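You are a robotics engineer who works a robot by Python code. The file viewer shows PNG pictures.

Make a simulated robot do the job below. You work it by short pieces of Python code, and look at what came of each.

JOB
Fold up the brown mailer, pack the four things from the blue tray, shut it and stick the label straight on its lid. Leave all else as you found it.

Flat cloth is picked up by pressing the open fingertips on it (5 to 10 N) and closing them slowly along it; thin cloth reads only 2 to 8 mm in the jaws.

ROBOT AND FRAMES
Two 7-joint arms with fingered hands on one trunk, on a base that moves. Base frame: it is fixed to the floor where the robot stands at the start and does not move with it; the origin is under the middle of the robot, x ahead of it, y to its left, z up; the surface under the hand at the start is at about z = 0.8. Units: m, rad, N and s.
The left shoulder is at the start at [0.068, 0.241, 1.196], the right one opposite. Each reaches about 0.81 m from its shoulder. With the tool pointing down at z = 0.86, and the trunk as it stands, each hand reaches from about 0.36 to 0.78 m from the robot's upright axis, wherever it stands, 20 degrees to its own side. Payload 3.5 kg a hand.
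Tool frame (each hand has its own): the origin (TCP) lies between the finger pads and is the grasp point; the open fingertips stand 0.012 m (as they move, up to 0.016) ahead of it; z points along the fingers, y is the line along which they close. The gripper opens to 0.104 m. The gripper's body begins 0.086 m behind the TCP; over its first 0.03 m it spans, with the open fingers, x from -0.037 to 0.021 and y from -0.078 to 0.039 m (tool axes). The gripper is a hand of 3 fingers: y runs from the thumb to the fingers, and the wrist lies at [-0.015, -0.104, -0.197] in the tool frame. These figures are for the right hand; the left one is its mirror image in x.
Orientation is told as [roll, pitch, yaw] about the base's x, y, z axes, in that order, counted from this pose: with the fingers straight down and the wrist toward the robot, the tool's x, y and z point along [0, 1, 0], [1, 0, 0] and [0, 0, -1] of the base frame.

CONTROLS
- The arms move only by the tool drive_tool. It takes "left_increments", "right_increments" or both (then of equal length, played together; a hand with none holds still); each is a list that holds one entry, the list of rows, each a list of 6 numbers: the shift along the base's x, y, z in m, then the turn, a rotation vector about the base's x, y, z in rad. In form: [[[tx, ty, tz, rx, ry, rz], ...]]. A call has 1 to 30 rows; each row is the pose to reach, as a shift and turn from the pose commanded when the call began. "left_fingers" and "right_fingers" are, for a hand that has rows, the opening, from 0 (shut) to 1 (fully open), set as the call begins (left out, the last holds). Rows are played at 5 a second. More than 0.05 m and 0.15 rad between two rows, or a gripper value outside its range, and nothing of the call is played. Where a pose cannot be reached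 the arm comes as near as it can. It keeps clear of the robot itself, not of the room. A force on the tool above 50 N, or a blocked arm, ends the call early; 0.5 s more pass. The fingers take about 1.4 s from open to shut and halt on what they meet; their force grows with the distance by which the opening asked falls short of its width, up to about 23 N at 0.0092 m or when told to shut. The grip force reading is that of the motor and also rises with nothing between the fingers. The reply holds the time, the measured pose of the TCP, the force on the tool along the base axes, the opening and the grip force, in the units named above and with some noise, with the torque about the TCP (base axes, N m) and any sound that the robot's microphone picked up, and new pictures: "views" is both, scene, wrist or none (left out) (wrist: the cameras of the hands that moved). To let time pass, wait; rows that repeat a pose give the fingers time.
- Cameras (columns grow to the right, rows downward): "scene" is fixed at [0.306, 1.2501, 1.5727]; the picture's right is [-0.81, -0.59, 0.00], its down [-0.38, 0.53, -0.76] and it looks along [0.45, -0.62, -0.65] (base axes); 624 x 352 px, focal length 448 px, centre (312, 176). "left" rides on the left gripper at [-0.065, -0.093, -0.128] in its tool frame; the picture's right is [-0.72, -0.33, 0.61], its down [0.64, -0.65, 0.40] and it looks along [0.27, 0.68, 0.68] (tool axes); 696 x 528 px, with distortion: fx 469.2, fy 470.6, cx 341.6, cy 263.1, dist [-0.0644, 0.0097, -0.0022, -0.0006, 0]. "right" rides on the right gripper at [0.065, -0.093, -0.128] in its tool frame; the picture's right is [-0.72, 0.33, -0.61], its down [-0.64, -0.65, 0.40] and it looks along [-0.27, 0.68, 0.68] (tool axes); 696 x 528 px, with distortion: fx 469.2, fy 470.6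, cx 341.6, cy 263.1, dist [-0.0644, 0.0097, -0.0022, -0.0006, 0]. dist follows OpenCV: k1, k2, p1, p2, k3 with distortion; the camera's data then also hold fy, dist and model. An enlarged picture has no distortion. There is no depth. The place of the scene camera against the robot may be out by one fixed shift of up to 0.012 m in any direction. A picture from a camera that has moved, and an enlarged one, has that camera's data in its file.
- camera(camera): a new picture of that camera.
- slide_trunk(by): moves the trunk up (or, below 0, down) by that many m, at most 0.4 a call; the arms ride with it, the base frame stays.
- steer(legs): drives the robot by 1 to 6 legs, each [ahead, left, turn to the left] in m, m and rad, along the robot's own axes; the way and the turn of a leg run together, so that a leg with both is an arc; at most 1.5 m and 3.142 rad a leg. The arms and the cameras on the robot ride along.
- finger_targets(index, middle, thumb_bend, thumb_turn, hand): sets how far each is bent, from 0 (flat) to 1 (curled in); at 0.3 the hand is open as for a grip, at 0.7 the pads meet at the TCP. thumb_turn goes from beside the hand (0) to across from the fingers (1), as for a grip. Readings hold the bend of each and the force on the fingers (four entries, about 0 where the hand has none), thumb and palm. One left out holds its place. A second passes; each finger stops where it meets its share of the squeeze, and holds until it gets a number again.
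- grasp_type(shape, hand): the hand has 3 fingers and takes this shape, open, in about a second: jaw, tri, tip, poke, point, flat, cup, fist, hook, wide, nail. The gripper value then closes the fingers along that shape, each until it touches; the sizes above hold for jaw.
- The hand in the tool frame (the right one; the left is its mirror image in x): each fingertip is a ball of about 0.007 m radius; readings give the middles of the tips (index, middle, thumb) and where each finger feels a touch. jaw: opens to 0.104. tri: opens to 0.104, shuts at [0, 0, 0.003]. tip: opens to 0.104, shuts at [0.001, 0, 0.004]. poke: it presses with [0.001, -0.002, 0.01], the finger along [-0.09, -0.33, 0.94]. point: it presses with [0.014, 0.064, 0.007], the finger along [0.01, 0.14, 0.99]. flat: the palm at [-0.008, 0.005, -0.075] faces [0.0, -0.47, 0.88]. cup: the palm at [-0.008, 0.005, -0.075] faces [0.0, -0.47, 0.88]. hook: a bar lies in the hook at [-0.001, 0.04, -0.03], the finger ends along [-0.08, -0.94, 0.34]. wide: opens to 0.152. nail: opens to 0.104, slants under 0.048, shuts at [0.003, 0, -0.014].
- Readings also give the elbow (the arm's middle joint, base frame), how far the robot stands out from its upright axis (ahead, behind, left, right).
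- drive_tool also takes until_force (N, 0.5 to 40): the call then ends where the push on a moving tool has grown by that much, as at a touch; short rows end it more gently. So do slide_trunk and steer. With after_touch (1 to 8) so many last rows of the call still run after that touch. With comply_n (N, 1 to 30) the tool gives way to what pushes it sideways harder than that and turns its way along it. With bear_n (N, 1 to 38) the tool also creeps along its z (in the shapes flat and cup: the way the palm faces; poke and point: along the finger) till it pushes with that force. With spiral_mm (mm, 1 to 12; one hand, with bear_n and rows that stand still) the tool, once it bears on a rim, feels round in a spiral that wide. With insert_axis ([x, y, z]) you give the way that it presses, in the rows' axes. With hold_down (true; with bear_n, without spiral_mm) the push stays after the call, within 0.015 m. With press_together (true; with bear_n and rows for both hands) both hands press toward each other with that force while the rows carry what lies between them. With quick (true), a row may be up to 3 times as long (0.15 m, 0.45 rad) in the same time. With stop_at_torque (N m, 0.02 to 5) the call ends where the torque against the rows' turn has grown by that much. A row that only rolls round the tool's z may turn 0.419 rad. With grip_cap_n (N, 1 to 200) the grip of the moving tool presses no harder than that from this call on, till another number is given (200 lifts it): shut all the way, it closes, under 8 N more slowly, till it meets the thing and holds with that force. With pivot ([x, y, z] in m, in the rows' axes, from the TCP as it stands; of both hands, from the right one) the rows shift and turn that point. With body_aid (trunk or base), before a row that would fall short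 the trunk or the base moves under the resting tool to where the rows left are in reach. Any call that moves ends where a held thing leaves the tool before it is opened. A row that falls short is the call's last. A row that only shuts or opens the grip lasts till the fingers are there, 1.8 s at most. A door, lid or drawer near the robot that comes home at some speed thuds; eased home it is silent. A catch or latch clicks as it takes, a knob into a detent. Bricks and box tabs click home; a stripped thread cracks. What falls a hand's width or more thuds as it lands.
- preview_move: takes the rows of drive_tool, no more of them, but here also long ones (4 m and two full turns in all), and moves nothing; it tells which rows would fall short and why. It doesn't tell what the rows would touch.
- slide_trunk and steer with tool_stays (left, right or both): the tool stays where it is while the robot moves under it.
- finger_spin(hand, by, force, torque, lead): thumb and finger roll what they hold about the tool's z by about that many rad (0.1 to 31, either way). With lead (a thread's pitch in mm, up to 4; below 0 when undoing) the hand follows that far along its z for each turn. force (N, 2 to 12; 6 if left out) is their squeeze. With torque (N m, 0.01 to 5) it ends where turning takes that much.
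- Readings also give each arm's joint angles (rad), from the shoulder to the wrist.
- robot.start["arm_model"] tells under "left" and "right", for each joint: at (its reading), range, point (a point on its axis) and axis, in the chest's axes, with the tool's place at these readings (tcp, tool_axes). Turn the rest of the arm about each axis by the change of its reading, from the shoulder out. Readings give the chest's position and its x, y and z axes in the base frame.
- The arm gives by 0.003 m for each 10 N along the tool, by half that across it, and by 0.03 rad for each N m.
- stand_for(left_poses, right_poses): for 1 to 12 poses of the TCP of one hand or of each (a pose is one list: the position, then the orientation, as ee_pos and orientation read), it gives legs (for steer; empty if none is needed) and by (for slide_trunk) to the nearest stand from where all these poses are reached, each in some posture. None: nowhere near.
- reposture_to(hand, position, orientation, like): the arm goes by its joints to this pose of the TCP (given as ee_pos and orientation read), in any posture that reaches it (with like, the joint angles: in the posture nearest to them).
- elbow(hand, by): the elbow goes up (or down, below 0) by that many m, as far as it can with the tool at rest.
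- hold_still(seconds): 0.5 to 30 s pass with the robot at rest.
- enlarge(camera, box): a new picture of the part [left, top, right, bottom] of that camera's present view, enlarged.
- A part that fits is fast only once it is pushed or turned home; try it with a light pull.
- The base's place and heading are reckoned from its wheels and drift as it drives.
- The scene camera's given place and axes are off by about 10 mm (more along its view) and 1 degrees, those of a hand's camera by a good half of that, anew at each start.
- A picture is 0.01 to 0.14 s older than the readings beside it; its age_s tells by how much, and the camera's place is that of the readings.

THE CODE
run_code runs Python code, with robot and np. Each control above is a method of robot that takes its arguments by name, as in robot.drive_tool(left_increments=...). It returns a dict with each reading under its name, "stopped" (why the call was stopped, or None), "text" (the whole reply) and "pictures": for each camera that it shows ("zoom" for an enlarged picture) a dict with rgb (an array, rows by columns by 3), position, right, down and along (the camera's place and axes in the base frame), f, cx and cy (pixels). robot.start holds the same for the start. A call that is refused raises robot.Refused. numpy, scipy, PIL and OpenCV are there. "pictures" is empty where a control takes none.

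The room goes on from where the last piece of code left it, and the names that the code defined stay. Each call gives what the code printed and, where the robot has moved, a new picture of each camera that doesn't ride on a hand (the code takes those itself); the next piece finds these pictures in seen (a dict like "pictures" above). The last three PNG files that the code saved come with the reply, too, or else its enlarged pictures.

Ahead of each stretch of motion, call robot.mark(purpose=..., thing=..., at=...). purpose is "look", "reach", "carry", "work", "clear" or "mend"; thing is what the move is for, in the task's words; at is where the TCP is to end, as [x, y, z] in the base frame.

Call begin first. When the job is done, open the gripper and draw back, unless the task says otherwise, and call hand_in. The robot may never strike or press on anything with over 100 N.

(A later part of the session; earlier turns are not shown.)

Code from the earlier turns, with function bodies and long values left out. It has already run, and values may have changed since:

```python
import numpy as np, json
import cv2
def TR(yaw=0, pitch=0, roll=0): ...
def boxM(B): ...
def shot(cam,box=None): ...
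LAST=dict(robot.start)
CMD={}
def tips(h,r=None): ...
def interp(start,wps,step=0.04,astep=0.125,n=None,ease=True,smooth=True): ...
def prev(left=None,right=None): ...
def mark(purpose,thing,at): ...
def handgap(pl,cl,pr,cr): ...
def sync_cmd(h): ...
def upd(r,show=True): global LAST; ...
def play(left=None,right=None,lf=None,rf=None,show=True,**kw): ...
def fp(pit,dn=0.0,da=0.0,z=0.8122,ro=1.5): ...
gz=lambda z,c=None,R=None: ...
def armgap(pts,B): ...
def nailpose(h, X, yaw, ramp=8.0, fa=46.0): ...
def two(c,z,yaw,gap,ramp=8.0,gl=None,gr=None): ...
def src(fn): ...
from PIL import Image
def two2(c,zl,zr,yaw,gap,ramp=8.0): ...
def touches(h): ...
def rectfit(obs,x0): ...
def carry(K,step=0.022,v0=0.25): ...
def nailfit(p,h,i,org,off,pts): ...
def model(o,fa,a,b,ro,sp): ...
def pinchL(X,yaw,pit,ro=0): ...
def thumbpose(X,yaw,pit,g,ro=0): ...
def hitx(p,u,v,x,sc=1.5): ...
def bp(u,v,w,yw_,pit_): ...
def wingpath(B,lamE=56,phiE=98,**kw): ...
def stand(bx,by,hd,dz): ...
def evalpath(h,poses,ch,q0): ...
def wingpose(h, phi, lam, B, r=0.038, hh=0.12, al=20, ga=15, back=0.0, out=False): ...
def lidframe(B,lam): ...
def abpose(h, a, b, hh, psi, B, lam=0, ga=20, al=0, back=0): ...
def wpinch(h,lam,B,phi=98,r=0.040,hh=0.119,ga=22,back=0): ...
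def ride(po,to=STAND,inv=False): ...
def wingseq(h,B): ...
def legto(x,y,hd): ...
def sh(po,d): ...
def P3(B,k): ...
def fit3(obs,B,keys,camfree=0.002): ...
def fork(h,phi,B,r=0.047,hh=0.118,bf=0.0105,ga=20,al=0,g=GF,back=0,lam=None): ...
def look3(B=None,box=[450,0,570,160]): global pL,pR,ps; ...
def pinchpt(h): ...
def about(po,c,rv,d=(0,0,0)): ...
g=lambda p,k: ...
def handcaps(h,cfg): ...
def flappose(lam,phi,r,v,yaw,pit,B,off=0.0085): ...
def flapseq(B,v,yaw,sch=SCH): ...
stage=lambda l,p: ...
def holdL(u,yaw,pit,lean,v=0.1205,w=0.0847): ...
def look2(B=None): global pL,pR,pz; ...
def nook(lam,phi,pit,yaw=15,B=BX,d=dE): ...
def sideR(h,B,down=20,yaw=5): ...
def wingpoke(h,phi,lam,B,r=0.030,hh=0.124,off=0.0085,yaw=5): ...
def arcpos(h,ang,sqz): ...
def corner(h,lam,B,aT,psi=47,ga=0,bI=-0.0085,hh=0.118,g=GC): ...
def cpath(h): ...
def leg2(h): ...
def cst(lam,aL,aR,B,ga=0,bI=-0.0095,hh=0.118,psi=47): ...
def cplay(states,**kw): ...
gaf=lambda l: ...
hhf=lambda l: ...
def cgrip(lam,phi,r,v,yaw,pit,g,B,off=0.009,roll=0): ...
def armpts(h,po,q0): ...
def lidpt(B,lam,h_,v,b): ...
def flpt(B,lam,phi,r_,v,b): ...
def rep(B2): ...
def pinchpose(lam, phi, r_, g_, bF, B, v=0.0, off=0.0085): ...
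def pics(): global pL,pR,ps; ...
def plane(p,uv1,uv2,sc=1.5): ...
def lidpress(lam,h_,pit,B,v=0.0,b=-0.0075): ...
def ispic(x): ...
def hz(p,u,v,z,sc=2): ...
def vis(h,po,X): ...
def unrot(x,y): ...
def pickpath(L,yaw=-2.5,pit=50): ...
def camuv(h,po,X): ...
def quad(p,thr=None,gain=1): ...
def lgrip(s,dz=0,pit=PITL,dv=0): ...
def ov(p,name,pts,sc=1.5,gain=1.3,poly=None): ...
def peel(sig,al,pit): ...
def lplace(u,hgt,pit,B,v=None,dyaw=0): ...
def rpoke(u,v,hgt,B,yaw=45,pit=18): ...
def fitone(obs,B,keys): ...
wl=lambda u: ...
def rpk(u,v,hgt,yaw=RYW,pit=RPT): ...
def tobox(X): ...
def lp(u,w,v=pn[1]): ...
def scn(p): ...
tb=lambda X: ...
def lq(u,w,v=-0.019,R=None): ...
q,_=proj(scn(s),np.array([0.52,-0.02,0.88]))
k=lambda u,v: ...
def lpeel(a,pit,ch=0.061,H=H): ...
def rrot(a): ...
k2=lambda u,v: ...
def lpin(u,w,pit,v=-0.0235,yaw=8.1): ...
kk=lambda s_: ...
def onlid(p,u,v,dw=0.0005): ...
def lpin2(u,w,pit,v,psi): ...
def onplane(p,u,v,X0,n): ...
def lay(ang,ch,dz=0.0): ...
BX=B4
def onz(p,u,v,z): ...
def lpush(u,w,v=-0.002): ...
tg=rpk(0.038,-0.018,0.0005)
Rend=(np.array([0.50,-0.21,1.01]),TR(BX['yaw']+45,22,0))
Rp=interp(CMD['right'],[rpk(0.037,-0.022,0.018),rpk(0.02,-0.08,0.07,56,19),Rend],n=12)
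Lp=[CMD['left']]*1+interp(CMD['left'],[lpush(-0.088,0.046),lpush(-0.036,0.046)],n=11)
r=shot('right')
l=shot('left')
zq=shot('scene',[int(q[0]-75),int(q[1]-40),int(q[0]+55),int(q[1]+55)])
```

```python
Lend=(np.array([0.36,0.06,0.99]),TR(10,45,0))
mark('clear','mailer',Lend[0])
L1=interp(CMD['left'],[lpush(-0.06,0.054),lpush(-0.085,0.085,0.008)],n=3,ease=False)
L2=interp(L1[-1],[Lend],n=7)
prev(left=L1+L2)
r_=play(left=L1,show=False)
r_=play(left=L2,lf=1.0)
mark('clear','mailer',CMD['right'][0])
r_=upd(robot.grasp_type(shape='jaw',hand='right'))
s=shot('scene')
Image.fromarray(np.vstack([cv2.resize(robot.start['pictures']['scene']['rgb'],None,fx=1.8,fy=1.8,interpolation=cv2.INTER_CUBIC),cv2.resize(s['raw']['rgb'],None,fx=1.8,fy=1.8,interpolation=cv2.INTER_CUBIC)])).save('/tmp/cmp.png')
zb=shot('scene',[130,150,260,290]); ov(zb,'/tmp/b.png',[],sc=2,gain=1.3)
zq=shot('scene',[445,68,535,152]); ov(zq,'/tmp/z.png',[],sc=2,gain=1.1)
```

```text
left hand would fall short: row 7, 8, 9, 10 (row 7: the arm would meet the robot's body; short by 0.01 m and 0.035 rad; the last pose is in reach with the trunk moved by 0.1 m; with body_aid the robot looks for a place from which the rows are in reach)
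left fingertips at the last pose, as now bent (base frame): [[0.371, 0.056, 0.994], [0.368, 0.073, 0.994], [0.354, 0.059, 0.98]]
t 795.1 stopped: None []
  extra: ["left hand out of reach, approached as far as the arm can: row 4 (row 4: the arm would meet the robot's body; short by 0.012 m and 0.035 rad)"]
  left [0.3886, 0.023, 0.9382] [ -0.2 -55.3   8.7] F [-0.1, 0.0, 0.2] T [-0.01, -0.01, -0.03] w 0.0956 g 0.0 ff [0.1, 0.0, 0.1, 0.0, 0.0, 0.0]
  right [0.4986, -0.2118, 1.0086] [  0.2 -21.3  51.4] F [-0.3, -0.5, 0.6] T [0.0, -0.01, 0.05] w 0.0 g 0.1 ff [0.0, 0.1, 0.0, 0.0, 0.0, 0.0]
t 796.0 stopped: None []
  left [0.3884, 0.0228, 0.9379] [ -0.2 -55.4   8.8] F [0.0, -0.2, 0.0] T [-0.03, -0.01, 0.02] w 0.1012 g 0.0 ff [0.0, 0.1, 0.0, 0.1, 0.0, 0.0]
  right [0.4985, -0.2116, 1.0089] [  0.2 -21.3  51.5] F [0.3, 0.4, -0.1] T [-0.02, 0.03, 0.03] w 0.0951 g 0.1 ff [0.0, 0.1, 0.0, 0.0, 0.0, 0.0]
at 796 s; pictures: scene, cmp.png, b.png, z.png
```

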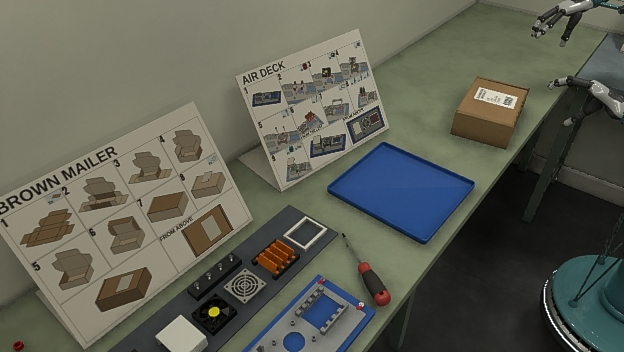

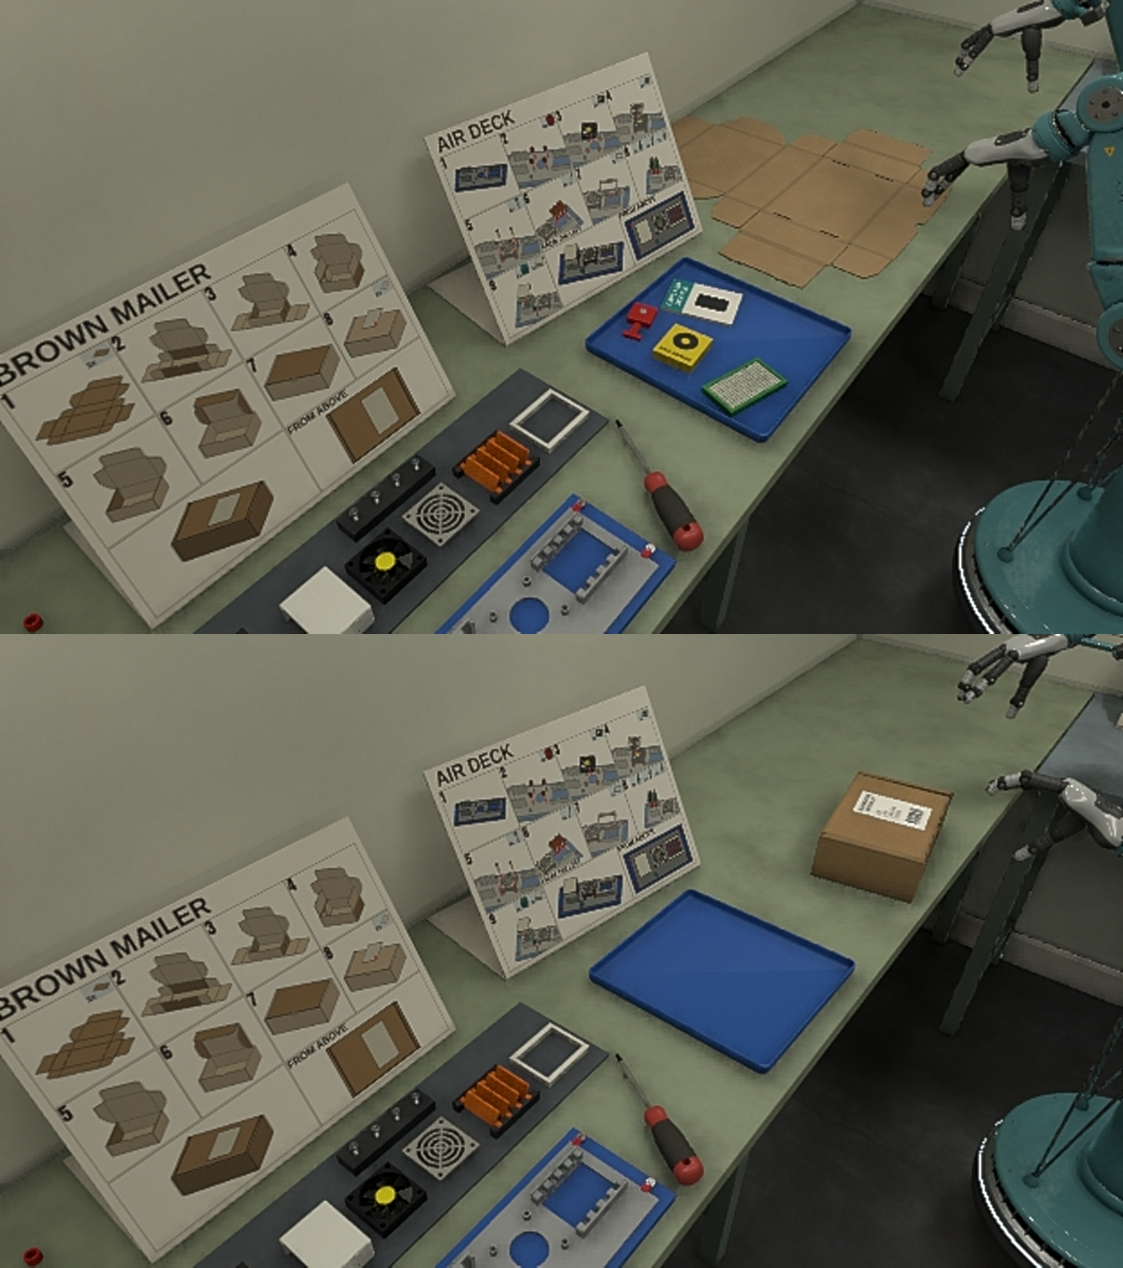

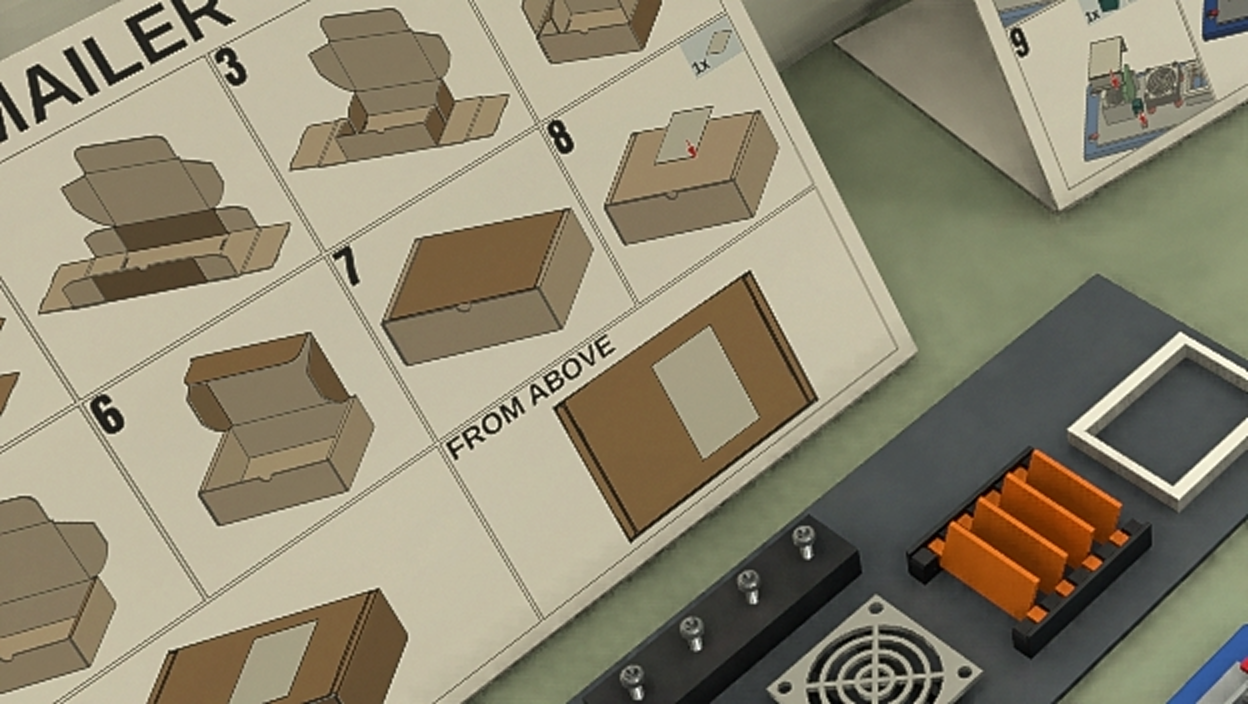

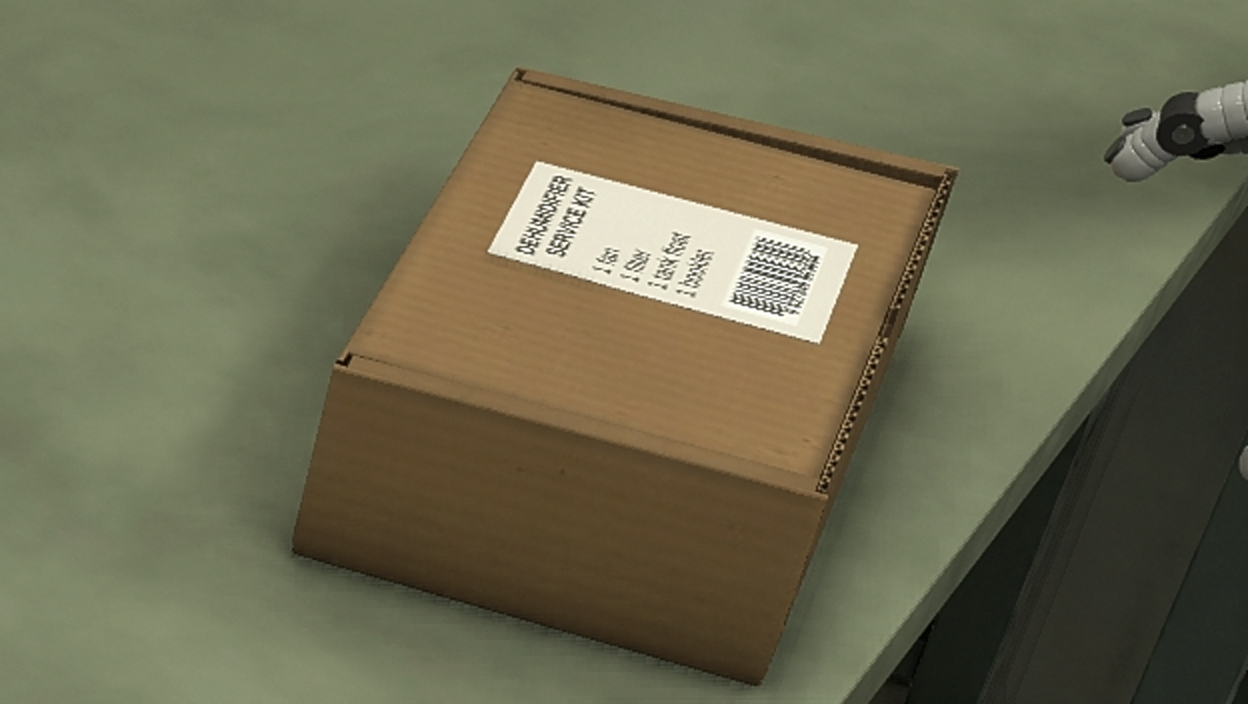

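```python
zs=scn(zq)
obs=[(zs,2,[(('box',0.08,0.1232,0.0777),(333,365)),(('box',0.08,-0.1232,0.0777),(517,68)),(('box',-0.08,-0.1232,0.0777),(960,171)),(('box',-0.08,0.1232,0.0777),(827,497)),(('box',0.08,0.1232,0),(291,551)),(('box',-0.08,0.1232,0),(762,686))])]
BX=fitone(obs,BX,['x','y','yaw']); Mb=boxM(BX); Mi=np.linalg.inv(Mb)
Q=[onlid(zs,*k2(*p_)) for p_ in [(536,161),(487,252),(820,343),(858,244)]]
print(np.round(Q,4))
print('angles',[round(np.rad2deg(np.arctan2((a-b)[1],(a-b)[0])),1) for a,b in ((Q[0],Q[3]),(Q[1],Q[2]))],[round(np.rad2deg(np.arctan2(-(a-b)[0],(a-b)[1])),1) for a,b in ((Q[1],Q[0]),(Q[2],Q[3]))])
s0=robot.start['pictures']['scene']; s1=s['raw']
for a,b in (((851,332),(854,966-634)),((763,437),(765,1071-634)),((586,341),(590,972-634))):
    print((onz(s1,b[0]/1.8,b[1]/1.8,0.815)-onz(s0,a[0]/1.8,a[1]/1.8,0.815)).round(3))
print('hand to box',min(np.linalg.norm(np.maximum(np.abs(tobox(t)-[0,0,0.039])-[0.08,0.1232,0.039],0)) for h in ('left','right') for t in tips(h)))
print(LAST['text'].split('stops so far')[1])
r=shot('right'); ov(r,'/tmp/r.png',[],sc=1.5,gain=1.2); l=shot('left'); ov(l,'/tmp/l.png',[],sc=1.2,gain=1.3)
```

```text
{'x': 0.5545, 'y': -0.0052, 'yaw': 6.9991} res [1.7 1.1 1.3 1.  1.1 1.4]
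[[ 0.0566 -0.0546  0.0768]
 [ 0.0554  0.0202  0.0768]
 [-0.0599  0.0187  0.0733]
 [-0.0584 -0.0574  0.0734]]
angles [np.float64(1.4), np.float64(0.7)] [np.float64(0.9), np.float64(1.1)]
[-0.003 -0.002  0.   ]
[-0.002 -0.001  0.   ]
[-0.001 -0.008  0.   ]
hand to box 0.1147878077086923
: 1, the hardest at 51 N
at 796 s; pictures: r.png, l.png
```

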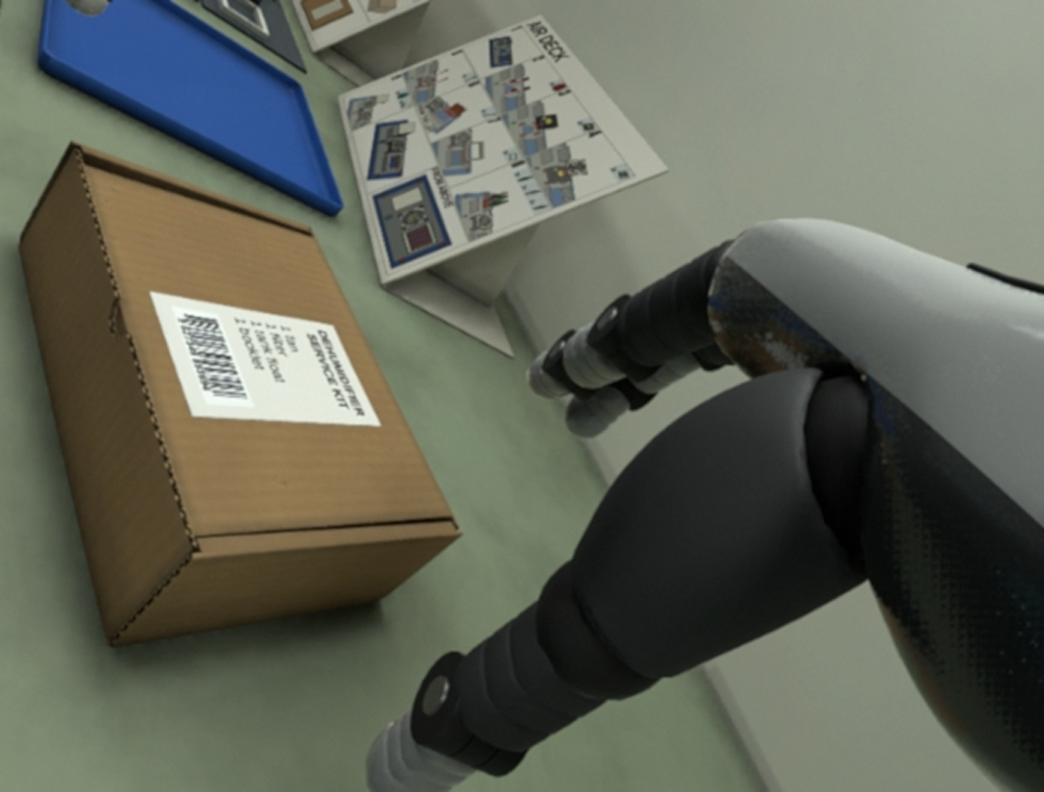

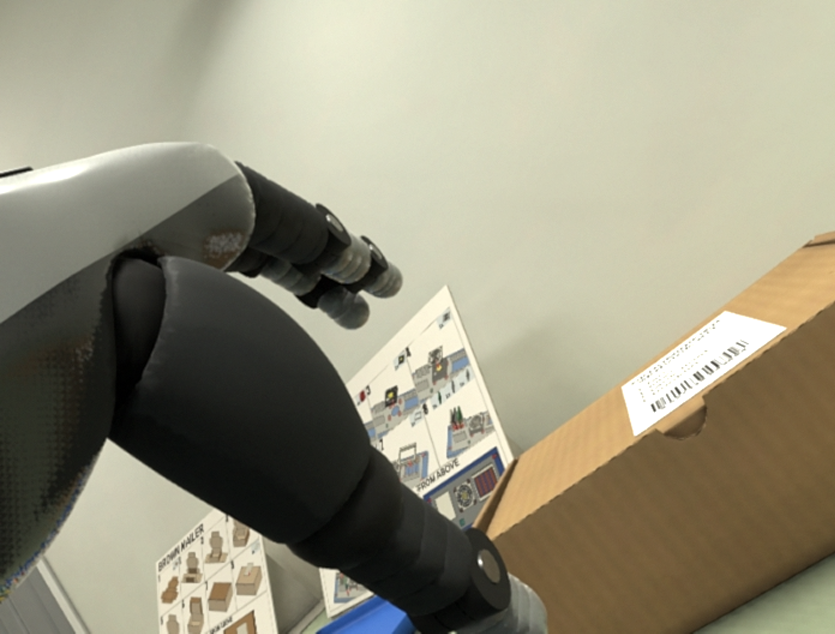

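Request:
hand_in()

```text
Handed in.
```

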